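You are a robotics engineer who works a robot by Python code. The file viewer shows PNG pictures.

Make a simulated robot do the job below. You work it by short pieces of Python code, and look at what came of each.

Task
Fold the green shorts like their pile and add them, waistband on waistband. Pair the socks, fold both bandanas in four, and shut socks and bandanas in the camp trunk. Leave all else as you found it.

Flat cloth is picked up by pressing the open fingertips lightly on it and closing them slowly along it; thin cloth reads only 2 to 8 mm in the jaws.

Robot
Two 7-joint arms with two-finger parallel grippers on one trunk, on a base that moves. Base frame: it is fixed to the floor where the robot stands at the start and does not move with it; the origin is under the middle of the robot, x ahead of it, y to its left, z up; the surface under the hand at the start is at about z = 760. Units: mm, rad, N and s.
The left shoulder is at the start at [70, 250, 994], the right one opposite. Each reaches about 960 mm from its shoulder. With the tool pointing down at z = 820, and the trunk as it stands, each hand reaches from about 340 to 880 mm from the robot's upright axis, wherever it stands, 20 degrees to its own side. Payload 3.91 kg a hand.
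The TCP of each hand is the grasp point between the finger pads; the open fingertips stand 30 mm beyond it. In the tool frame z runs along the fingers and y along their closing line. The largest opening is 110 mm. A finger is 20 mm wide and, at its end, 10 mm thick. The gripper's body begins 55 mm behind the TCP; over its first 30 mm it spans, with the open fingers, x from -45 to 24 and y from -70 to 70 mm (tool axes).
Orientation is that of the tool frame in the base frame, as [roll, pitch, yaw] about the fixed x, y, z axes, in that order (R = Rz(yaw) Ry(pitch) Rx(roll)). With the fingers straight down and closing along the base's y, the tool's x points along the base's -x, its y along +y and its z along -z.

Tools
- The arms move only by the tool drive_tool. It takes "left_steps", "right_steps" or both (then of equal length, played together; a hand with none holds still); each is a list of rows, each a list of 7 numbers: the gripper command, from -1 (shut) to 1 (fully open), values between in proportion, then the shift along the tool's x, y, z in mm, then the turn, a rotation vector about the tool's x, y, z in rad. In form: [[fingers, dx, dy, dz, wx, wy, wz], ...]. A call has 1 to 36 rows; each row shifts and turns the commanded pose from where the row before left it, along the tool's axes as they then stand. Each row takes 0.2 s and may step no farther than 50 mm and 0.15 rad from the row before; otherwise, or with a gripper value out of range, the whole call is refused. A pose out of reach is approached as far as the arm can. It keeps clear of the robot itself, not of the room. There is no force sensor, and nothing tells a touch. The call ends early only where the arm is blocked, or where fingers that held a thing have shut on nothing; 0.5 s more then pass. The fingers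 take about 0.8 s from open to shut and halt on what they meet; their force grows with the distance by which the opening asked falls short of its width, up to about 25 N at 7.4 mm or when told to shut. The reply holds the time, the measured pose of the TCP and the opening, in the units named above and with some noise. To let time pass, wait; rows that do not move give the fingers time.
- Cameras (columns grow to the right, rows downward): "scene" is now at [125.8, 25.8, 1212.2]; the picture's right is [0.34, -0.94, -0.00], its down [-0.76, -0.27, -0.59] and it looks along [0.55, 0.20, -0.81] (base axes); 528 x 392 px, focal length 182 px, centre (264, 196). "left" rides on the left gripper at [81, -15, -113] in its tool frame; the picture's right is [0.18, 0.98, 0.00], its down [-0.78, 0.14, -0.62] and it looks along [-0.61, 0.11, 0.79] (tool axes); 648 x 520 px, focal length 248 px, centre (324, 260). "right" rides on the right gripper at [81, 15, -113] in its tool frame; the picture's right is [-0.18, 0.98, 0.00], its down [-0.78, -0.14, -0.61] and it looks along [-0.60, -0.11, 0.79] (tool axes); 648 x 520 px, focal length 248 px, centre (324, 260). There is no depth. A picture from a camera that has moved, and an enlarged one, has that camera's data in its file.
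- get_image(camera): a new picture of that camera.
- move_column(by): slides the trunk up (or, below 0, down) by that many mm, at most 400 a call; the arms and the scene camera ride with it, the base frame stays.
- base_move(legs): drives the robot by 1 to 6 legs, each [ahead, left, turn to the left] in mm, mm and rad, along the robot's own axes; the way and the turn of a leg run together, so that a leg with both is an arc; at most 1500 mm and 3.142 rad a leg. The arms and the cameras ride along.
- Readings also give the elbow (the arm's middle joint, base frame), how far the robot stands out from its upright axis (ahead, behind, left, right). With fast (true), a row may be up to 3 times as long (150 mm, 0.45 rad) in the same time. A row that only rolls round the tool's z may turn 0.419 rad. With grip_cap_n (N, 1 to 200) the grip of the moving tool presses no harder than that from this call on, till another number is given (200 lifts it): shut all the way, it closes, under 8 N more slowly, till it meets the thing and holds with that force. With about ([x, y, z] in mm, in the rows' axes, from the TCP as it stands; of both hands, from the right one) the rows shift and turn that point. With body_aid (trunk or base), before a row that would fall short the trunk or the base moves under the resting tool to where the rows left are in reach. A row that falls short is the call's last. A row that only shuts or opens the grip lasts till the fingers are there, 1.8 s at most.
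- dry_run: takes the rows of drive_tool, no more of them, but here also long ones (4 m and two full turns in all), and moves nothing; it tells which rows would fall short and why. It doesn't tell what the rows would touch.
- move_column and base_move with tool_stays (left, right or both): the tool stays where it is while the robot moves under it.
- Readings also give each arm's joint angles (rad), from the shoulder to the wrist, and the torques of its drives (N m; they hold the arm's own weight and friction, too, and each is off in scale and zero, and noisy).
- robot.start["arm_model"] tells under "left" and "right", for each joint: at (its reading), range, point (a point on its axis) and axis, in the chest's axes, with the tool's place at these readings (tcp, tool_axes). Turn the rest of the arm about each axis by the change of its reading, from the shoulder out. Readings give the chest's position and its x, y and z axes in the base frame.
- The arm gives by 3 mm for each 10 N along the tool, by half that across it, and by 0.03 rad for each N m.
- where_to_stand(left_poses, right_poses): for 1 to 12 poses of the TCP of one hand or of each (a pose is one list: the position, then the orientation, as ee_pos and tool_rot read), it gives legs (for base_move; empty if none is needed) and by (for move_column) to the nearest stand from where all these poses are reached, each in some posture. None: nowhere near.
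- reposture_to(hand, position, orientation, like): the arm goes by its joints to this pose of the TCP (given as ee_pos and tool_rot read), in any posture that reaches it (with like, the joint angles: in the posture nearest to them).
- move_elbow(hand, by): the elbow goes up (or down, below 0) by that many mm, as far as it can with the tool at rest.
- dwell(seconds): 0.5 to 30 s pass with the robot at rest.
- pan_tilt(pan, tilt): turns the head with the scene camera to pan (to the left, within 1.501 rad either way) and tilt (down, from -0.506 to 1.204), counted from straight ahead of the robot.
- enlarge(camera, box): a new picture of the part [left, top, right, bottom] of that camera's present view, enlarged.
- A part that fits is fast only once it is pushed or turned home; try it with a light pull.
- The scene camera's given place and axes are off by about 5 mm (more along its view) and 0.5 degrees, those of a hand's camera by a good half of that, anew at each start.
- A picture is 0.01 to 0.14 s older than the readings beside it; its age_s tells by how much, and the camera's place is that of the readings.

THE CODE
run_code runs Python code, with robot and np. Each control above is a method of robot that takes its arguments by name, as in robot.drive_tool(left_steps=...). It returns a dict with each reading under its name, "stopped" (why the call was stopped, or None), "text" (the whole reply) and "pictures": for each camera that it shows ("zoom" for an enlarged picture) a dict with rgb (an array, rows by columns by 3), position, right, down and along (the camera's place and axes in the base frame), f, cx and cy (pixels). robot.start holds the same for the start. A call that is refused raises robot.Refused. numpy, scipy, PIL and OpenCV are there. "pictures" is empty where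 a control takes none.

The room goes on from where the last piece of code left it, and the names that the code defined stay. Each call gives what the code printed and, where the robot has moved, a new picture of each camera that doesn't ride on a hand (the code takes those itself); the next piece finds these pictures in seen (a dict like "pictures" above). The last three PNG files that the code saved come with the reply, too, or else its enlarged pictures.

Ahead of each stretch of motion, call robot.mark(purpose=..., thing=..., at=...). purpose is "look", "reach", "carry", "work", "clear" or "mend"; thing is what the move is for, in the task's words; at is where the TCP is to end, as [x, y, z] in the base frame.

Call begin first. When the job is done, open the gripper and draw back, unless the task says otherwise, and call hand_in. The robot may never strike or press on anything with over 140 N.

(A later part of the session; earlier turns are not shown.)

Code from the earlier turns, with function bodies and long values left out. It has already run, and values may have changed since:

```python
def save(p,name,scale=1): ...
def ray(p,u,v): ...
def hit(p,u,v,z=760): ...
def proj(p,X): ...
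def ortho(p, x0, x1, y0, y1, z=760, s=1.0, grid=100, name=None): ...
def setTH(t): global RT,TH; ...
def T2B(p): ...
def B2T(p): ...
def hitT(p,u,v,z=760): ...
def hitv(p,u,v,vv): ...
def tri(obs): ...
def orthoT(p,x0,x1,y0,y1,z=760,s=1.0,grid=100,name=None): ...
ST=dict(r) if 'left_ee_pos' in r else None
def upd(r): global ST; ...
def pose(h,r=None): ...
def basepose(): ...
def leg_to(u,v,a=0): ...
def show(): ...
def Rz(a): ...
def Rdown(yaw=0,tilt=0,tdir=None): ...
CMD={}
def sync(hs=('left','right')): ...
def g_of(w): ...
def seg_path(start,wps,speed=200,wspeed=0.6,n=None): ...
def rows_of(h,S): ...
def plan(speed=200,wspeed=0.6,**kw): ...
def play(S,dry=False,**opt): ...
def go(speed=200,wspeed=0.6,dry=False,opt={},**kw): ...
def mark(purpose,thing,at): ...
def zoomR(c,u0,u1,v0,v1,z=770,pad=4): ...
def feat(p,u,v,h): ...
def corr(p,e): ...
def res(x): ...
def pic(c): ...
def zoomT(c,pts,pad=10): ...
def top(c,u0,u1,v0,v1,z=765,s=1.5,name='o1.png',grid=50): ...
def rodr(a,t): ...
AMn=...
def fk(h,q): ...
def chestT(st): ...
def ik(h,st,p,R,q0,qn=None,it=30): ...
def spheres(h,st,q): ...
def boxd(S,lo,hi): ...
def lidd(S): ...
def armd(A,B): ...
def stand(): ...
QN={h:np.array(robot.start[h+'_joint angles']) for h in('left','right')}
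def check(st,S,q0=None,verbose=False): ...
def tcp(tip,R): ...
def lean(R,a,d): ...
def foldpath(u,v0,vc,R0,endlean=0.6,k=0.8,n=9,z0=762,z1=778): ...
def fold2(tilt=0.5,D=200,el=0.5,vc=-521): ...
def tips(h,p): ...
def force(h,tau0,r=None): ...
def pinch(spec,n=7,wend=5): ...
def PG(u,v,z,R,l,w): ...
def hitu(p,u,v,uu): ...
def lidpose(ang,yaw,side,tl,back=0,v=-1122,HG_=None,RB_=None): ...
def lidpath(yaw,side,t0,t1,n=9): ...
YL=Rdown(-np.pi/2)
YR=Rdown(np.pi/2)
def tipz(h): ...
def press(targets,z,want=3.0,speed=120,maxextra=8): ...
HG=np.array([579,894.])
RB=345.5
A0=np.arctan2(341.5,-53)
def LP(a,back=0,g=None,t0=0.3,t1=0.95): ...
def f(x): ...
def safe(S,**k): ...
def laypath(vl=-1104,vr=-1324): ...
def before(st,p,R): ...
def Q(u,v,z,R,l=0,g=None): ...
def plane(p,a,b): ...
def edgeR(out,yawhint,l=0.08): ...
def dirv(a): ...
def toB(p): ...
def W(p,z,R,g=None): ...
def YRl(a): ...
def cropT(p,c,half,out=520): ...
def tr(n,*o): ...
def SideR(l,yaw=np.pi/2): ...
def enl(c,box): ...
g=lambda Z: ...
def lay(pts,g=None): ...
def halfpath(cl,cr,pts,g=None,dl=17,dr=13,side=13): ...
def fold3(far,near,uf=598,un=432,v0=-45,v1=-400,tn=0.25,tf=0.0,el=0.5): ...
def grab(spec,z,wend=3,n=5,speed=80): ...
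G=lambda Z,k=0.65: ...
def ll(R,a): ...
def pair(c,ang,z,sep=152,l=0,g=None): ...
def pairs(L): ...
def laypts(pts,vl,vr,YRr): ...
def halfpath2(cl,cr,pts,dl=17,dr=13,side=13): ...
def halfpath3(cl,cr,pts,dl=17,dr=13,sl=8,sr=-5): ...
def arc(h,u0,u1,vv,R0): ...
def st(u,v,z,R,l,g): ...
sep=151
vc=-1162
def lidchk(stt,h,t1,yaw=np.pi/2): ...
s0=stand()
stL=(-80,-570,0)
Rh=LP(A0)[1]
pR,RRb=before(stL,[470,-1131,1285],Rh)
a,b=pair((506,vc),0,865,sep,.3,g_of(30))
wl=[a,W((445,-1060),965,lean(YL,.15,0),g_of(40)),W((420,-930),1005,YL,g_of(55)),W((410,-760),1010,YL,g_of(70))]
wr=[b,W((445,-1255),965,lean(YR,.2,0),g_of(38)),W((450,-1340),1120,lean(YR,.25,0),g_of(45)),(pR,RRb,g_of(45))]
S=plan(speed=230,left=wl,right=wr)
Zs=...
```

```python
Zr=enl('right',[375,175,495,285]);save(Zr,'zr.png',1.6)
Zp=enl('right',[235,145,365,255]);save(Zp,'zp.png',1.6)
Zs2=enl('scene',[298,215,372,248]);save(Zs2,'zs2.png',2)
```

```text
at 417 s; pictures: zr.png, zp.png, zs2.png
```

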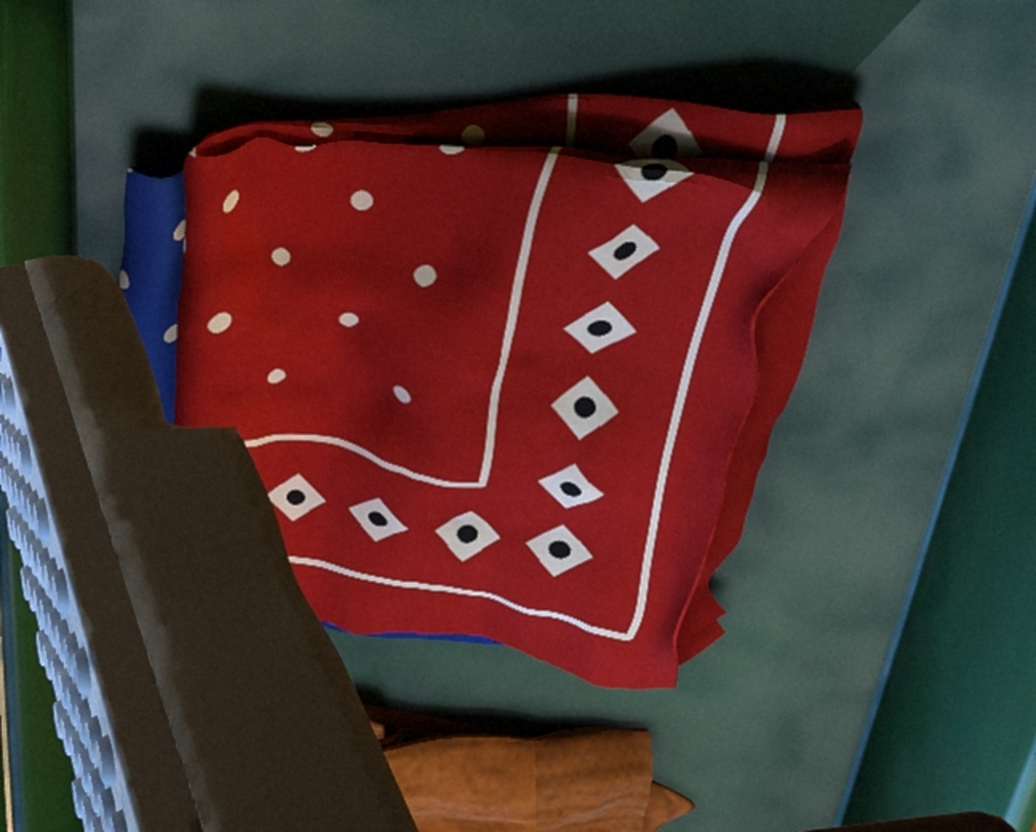

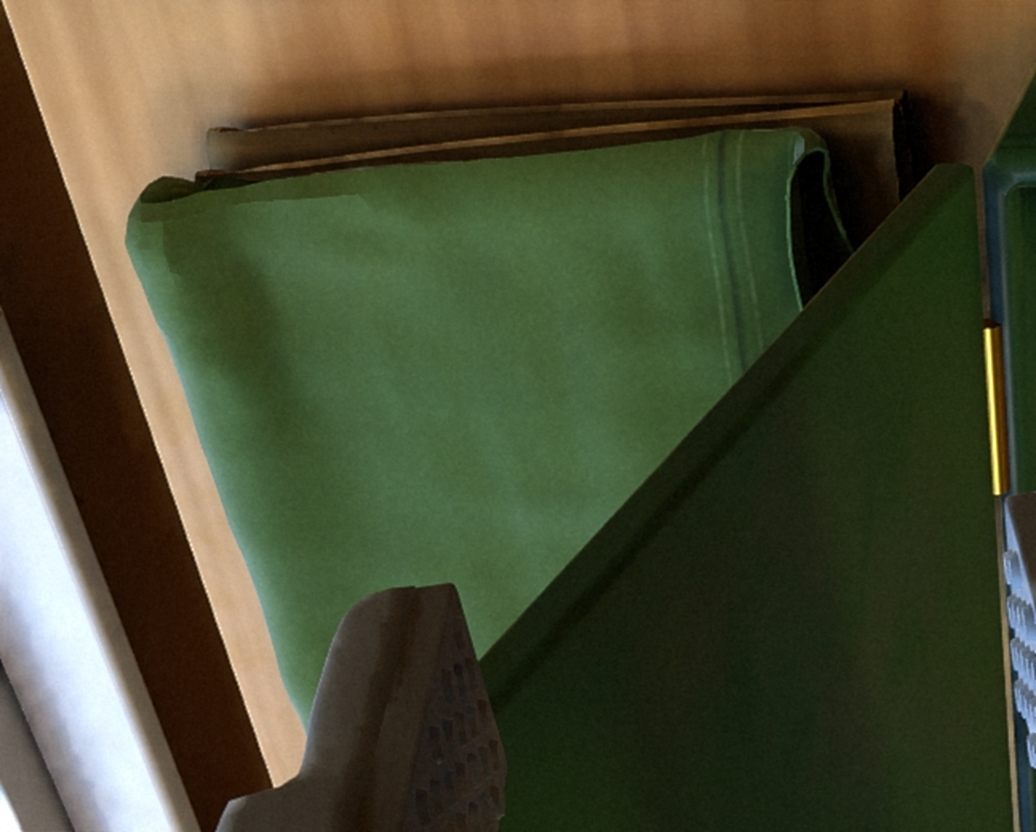

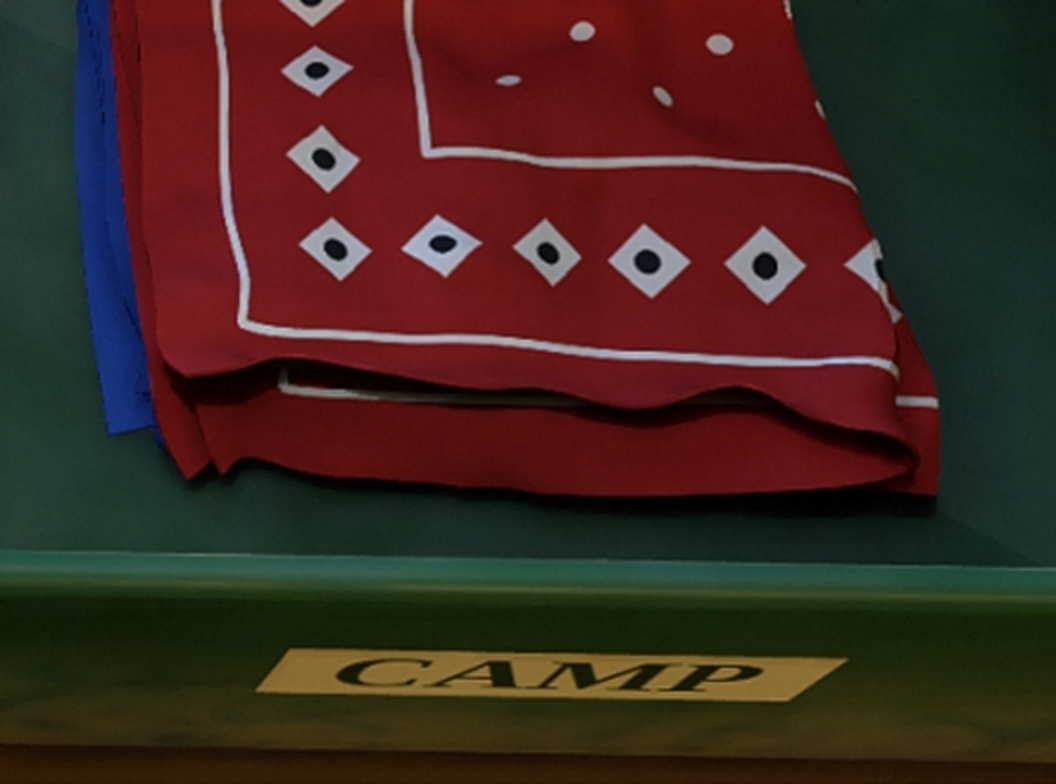

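```python
tr('top corner',(Zs2,178/2,374/2),(Zr,677/1.6,686/1.6))
tr('c2',(Zs2,192/2,480/2),(Zr,725/1.6,632/1.6))
tr('c3',(Zs2,222/2,475/2),(Zr,725/1.6,612/1.6))
tr('line corner',(Zs2,243/2,326/2),(Zr,632/1.6,637/1.6))
tr('right lower corner',(Zs2,938/2,495/2),(Zr,862/1.6,107/1.6))
tr('right upper corner',(Zs2,918/2,462/2),(Zr,850/1.6,165/1.6))
tr('diamond',(Zs2,646/2,262/2),(Zr,598/1.6,328/1.6))
tr('centre corner',(Zs,810/2,191/2),(Zr,190/1.6,153/1.6))
```

```text
top corner [  355.7 -1061.1   802.9] 5.8
c2 [  337.3 -1067.4   776.3] 8.6
c3 [  338.9 -1076.    775.8] 8.3
line corner [  372.2 -1080.6   800.2] 7.6
right lower corner [  336.5 -1268.8   777.8] 9.7
right upper corner [  339.7 -1257.5   793.5] 9.3
diamond [  399.  -1199.2   789.3] 8.6
centre corner [  529.3 -1264.5   794.2] 8.6
at 417 s; pictures: none, as the robot has not moved
```

```python
mark('reach','camp trunk lid',LP(A0)[0])
upd(robot.base_move(legs=[leg_to(*stL)]));sync();show()
Zb=pic('right');save(Zb,'zb.png',1.3)
sc=pic('scene');save(sc,'s.png',2)
```

```text
left [ 376.9 -433.3 1040.1] z [0.0, -0.0, -1.0] y [1.0, -0.03, 0.0] w 68.9 elbow [ 306.   -67.6 1234.9] q [1.525, 0.709, -1.571, 2.155, 1.522, -1.564, -0.157]
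right [  472.4 -1125.1  1285. ] z [0.3, 0.0, -0.96] y [-0.96, -0.0, -0.3] w 45.4 elbow [  102.  -1198.3  1278.9] q [1.784, 1.333, -1.241, 1.597, 1.557, -1.812, -1.311]
base [-75.277, -568.479, -0.004] chest z 1248.8 t 419.5 stopped None
at 420 s; pictures: scene, zb.png, s.png
```

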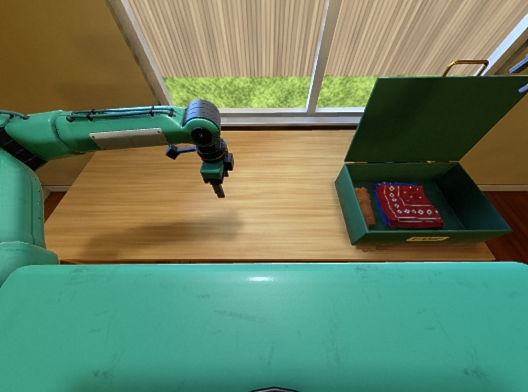

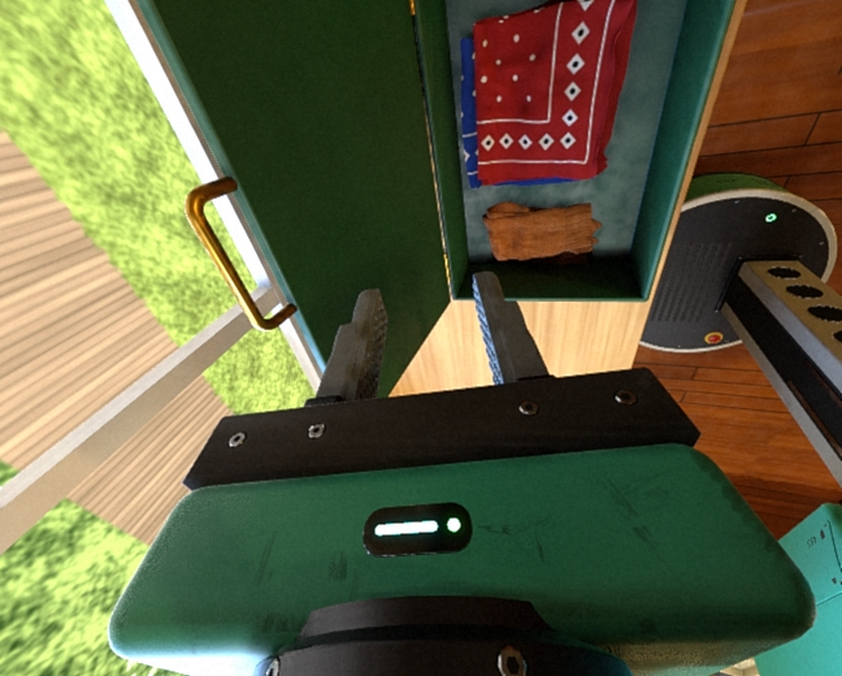

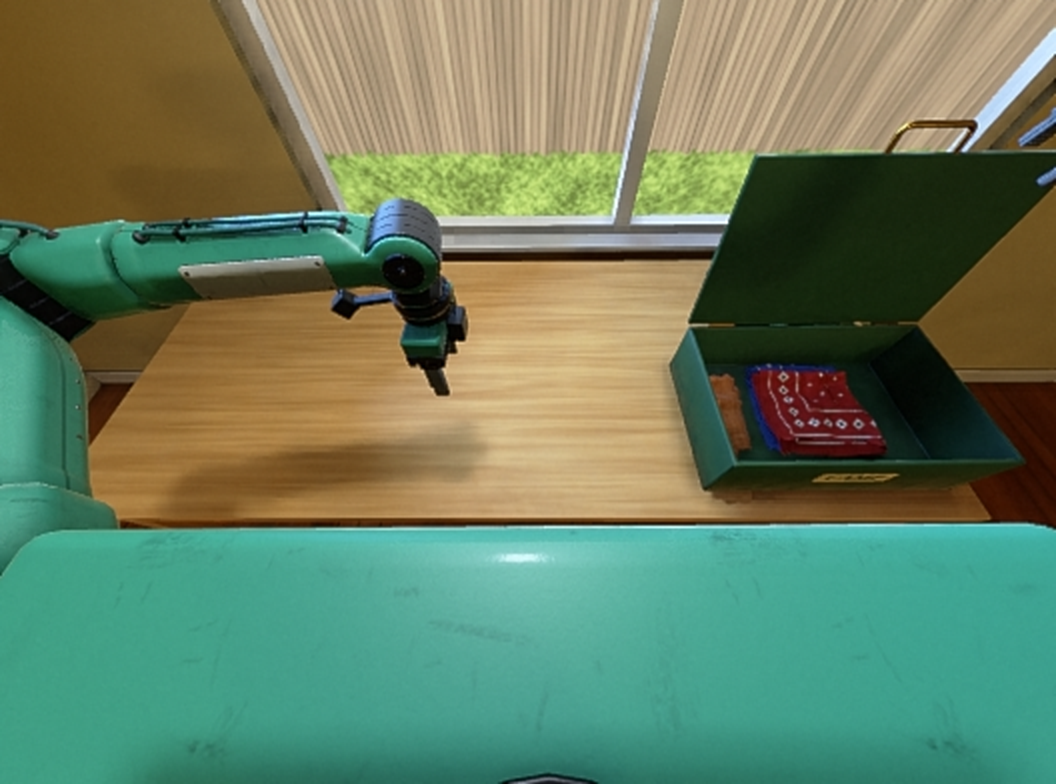

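```python
tr('bar right end',(Zb,193/1.3,205/1.3),(sc,972/2,123/2))
tr('bar left end',(Zb,262/1.3,324/1.3),(sc,908/2,124/2))
print(hitT(Zb,193/1.3,205/1.3,1235),hitT(Zb,262/1.3,324/1.3,1235))
wr=[(np.array([550,-1129,1308.]),Rh,g_of(45)),LP(A0,55,g_of(45)),LP(A0,20,g_of(38)),LP(A0,0,g_of(28))]
S=plan(speed=150,right=wr);safe(S)
S2=plan(speed=250,right=wr+[LP(a) for a in np.linspace(A0,0.03,14)[1:]]+[LP(0.03,42,g_of(40))]);print(len(S2['right']));safe(S2)
```

```text
bar right end [  635.9 -1177.8  1235.1] 1.0
bar left end [  633.7 -1087.3  1236.1] 1.2
[  637.6 -1177.4  1235. ] [  637.5 -1085.2  1235. ]
check [0.5, 1000000000.0, -18.0, 372.0]
every row is in reach
21
check [0.5, 1000000000.0, -18.0, 332.0]
every row is in reach
at 420 s; pictures: scene
```

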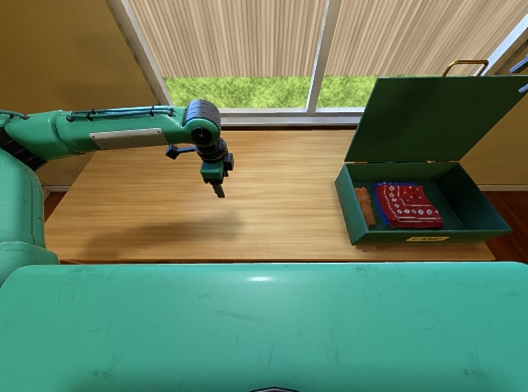

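```python
def sh(w,du=2): return (w[0]+[du,0,0],w[1],w[2])
wr=[(np.array([550,-1129,1308.]),Rh,g_of(45)),sh(LP(A0,55,g_of(45))),sh(LP(A0,20,g_of(38))),sh(LP(A0,0,g_of(28)))]
mark('reach','camp trunk lid',LP(A0)[0])
go(speed=140,right=wr)
P,R=CMD['right']
play({'right':[(P,R,g_of(w)) for w in(17,8,8)]})
Zb=pic('right');save(Zb,'zb.png',1.3)
```

```text
right at [  630.2 -1132.1  1247.4] err [ 0.1 -1.1 -0.4] rot err 0.005 w 28.3 elbow [  226.6 -1135.5  1289.9]
right at [  627.9 -1131.2  1247.9] err [-2.3 -0.2  0.1] rot err 0.009 w 10.1 elbow [  226.6 -1135.5  1289.9]
at 423 s; pictures: scene, zb.png
```

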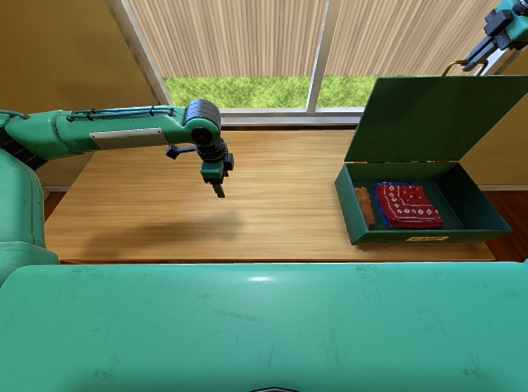

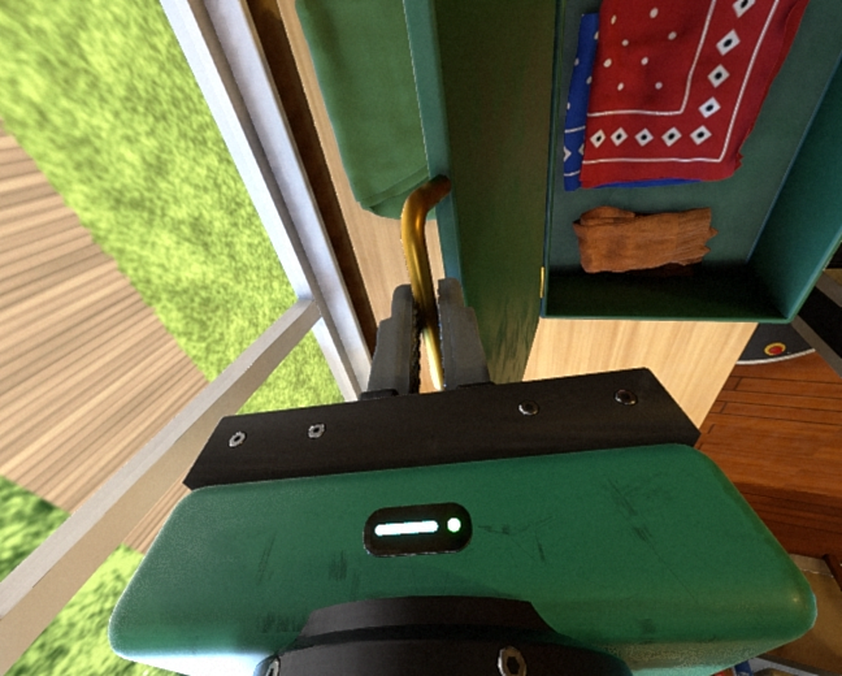

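```python
Zr=enl('right',[420,120,580,240]);save(Zr,'zr.png',1.6)
```

```text
at 423 s; pictures: zr.png
```

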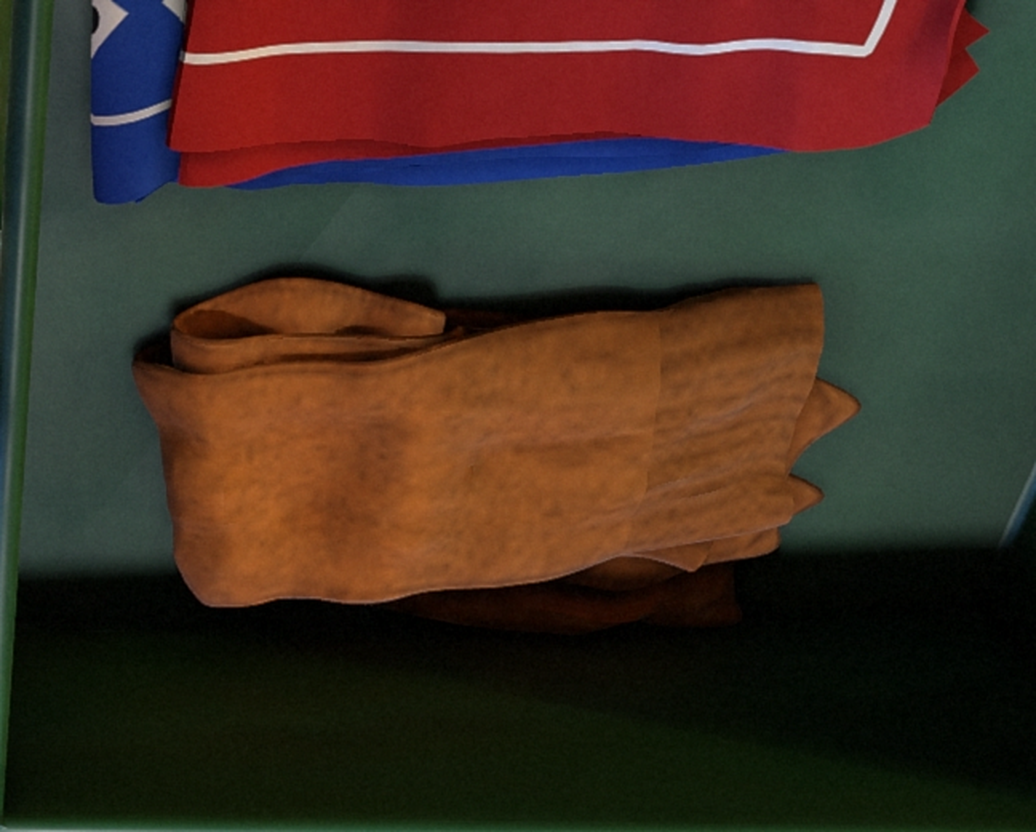

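```python
mark('work','camp trunk lid',LP(0.03)[0])
A=np.linspace(A0,0.03,14)[1:]
S=plan(speed=160,right=[LP(a) for a in A])
# ease the last bit
S['right']=S['right'][:-2]+seg_path(S['right'][-3],[LP(0.03)],speed=60)
print(len(S['right']))
play(S)
Zb=pic('right');save(Zb,'zb.png',1.3)
Zs=enl('scene',[320,140,528,270]);save(Zs,'zs.png',2)
```

```text
23
right at [  222.9 -1132.3   912.1] err [-0.2 -1.3  0.1] rot err 0.005 w 10.1 elbow [ -265.4 -1114.5  1187.9]
at 428 s; pictures: scene, zb.png, zs.png
```

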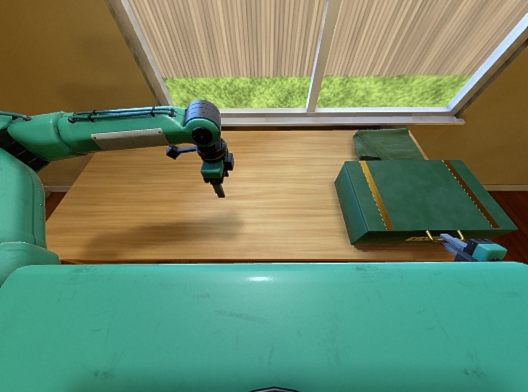

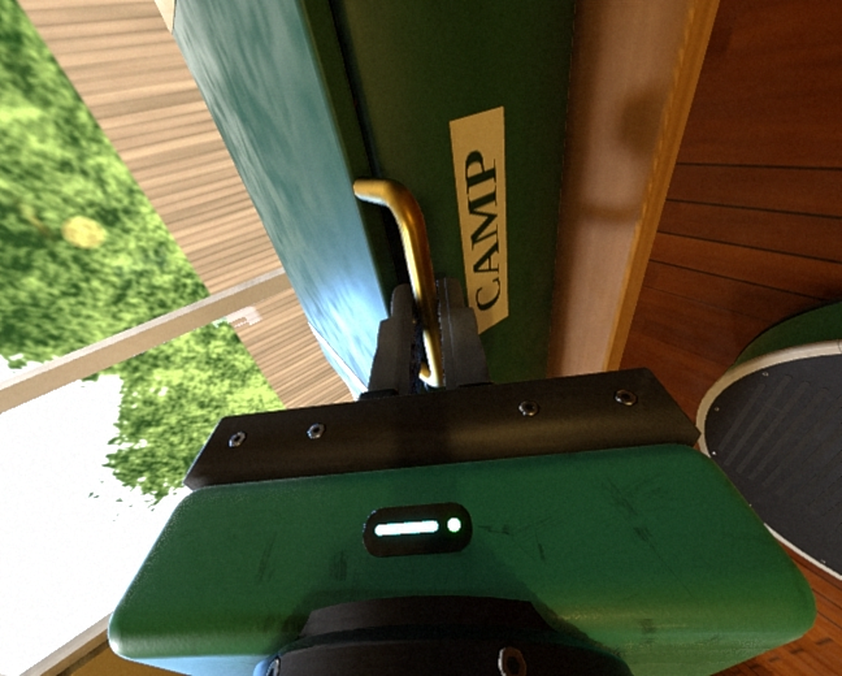

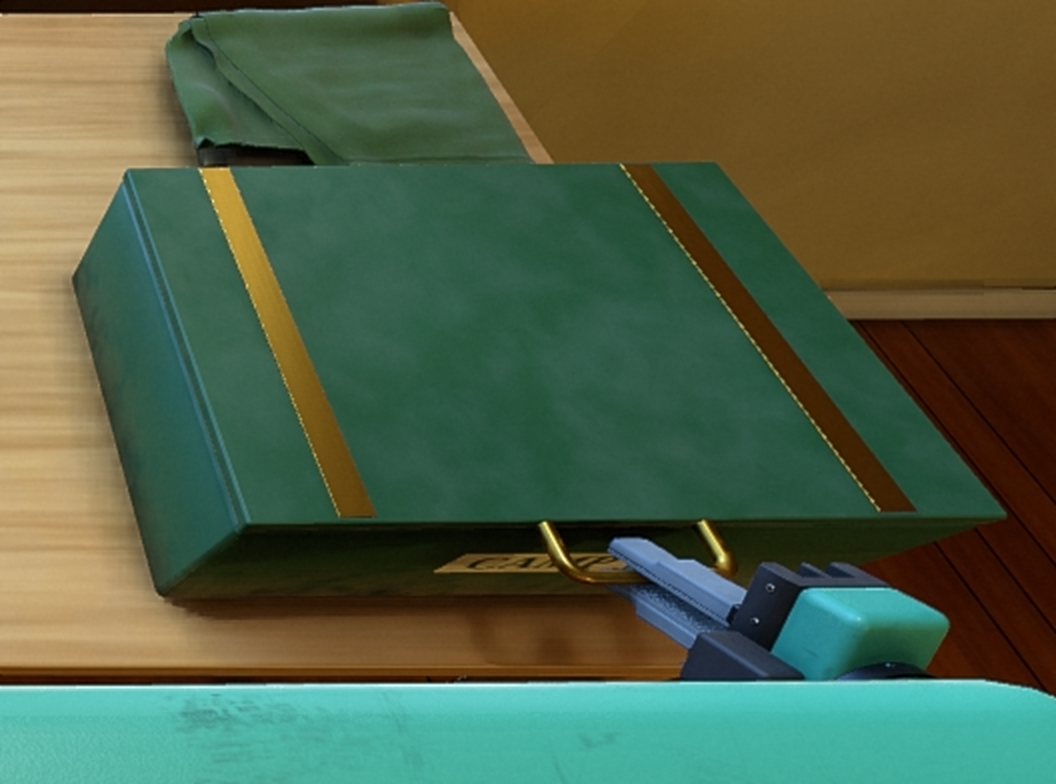

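```python
wr=[LP(0.025,42,g_of(42)),(np.array([175,-1150,985.]),lean(YR,.8,0),g_of(70)),(np.array([200,-1170,1080.]),lean(YR,.6,0),1)]
S0=plan(speed=30,right=[LP(0.022,0,g_of(9)),LP(0.022,2,g_of(34))]);print(len(S0['right']))
Sx=plan(speed=150,right=[LP(0.022,2,g_of(34))]+wr);ok=safe(Sx)
if ok:
    mark('clear','camp trunk lid',wr[-1][0])
    P,R,_=LP(0.022)
    play({'right':[(P,R,g_of(8)),(P,R,g_of(20)),(P,R,g_of(34))]})
    go(speed=150,right=wr,left=[(CMD['left'][0],CMD['left'][1],1)])
    Zs=enl('scene',[320,120,528,270]);save(Zs,'zs.png',2)
    Zb=pic('right');save(Zb,'zb.png',1.3)
    Za=pic('left');save(Za,'za.png',1.3)
```

```text
1
check [0.0, 1000000000.0, 314.0, 322.0]
every row is in reach
right at [  222.9 -1132.9   909.3] err [-0.2 -1.9  0.1] rot err 0.002 w 34.1 elbow [ -265.3 -1114.8  1184.9]
right at [  199.8 -1171.3  1079.4] err [-0.2 -1.3 -0.6] rot err 0.003 w 109.9 elbow [  -35.1 -1055.9  1567.1]
left at [ 376.9 -434.3 1040.6] err [ 0.  -1.1  0.5] rot err 0.003 w 109.9 elbow [ 306.5  -69.1 1231.9]
at 432 s; pictures: scene, zs.png, zb.png, za.png
```

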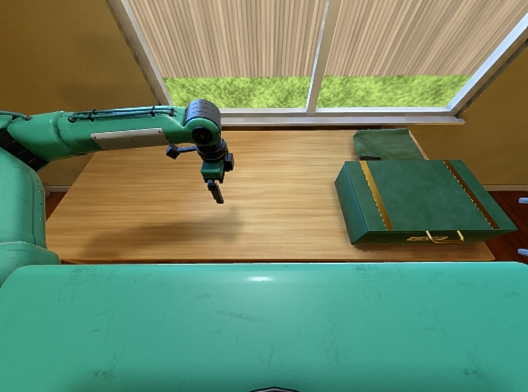

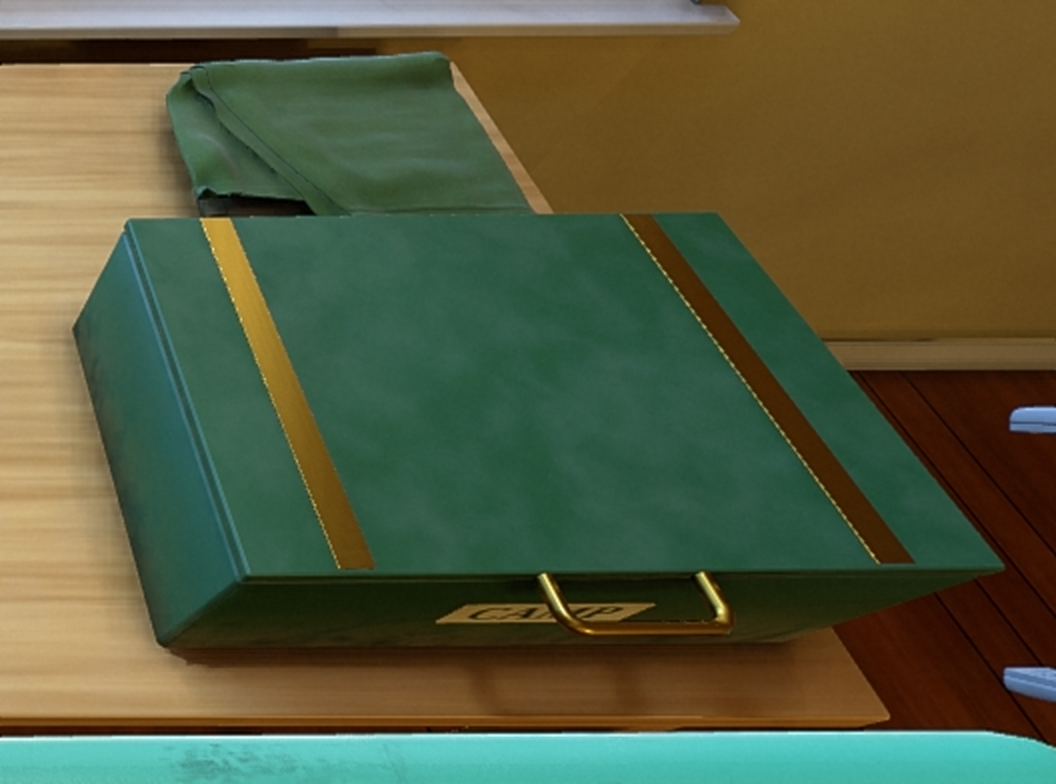

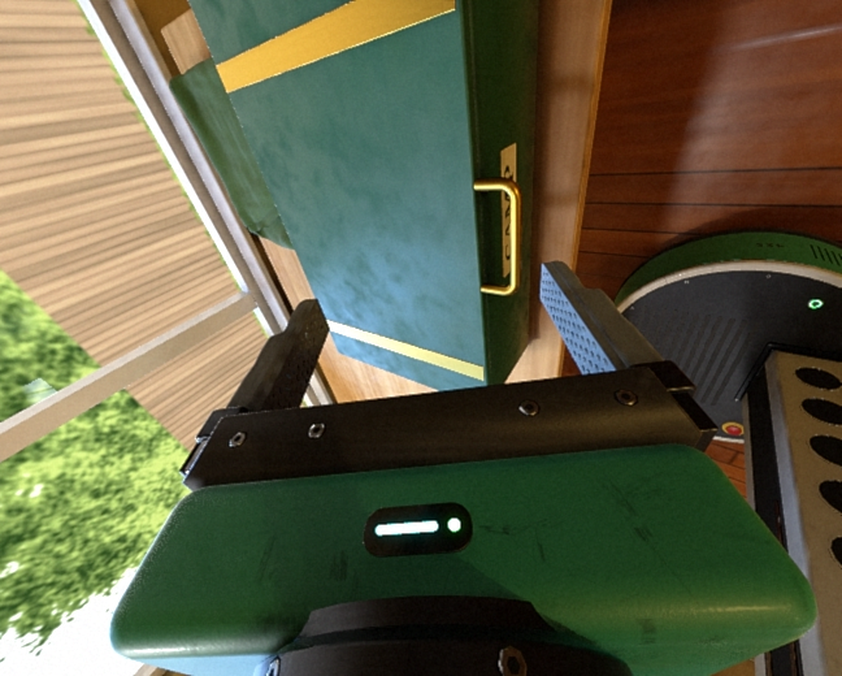

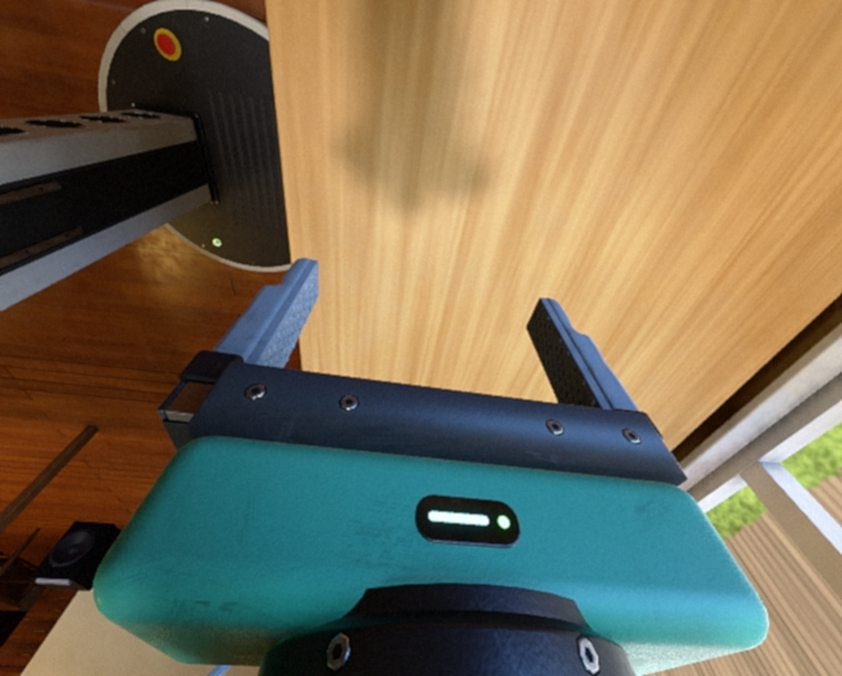

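```python
Z1=enl('scene',[340,120,435,175]);save(Z1,'z1.png',2)
Z2=enl('scene',[325,150,400,255]);save(Z2,'z2.png',2)
Z3=top('scene',560,980,-1430,-980,z=800,s=2.2,name='z3.png')
show()
```

```text
left [ 376.9 -434.3 1040.6] z [0.0, 0.0, -1.0] y [1.0, -0.03, 0.0] w 109.9 elbow [ 306.5  -69.1 1231.9] q [1.515, 0.705, -1.56, 2.15, 1.518, -1.574, -0.159]
right [  199.8 -1171.3  1079.4] z [0.57, 0.0, -0.82] y [-0.82, -0.0, -0.57] w 109.9 elbow [  -35.1 -1055.9  1567.1] q [0.106, 2.541, -1.271, 2.25, 1.051, 0.365, -0.761]
base [-75.277, -568.479, -0.004] chest z 1248.7 t 432.4 stopped None
at 432 s; pictures: z1.png, z2.png, z3.png
```

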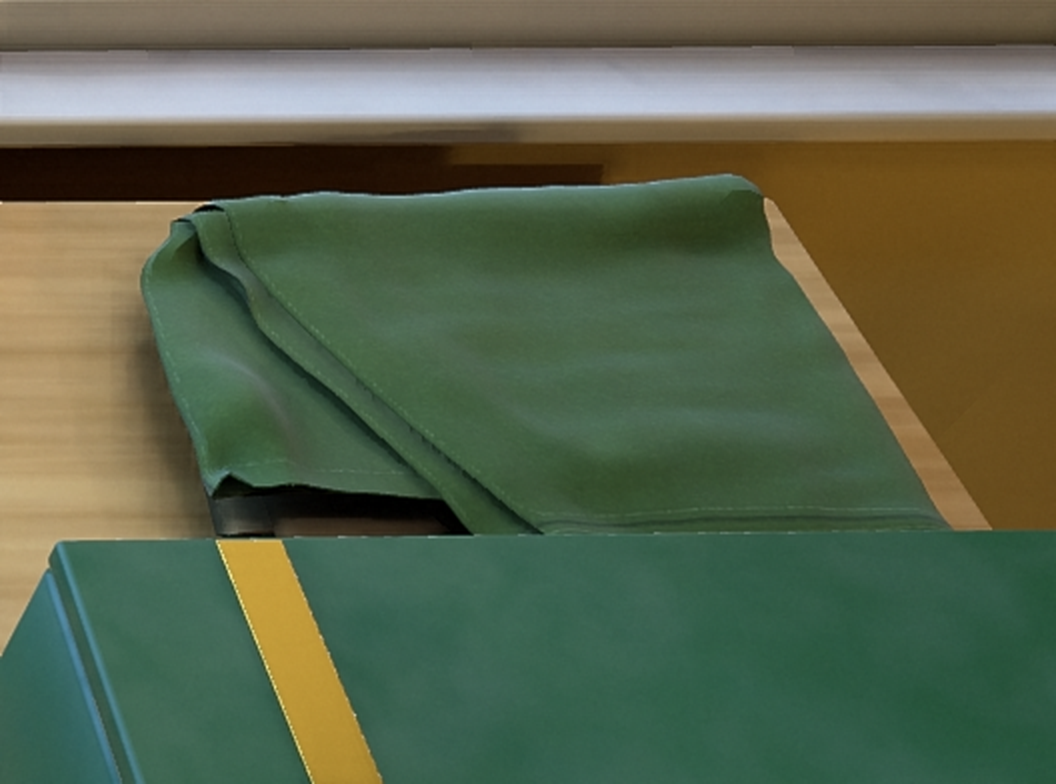

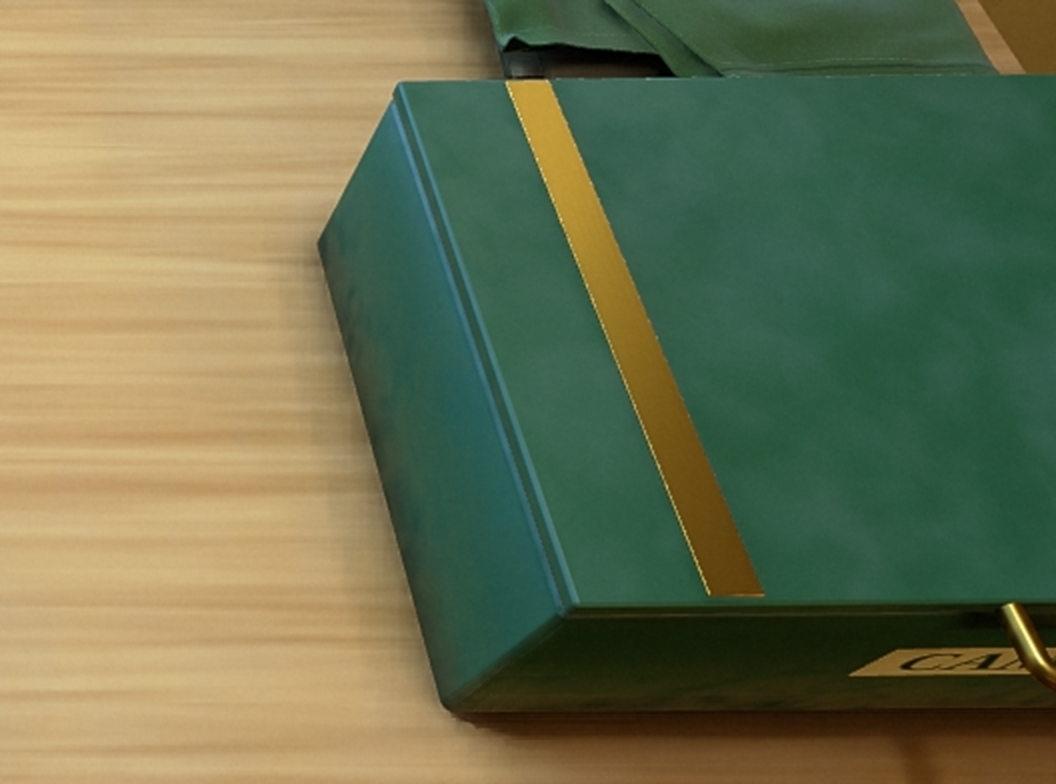

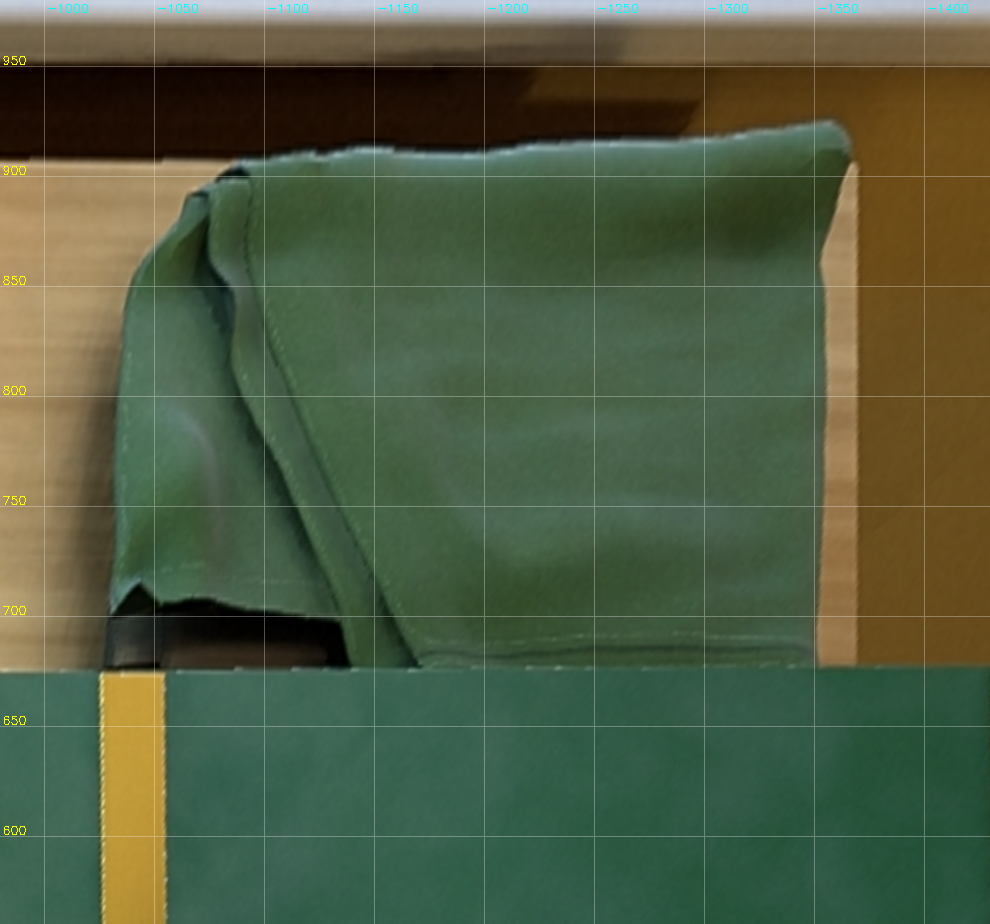

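Request:
hand_in()

```text
Handed in.
```

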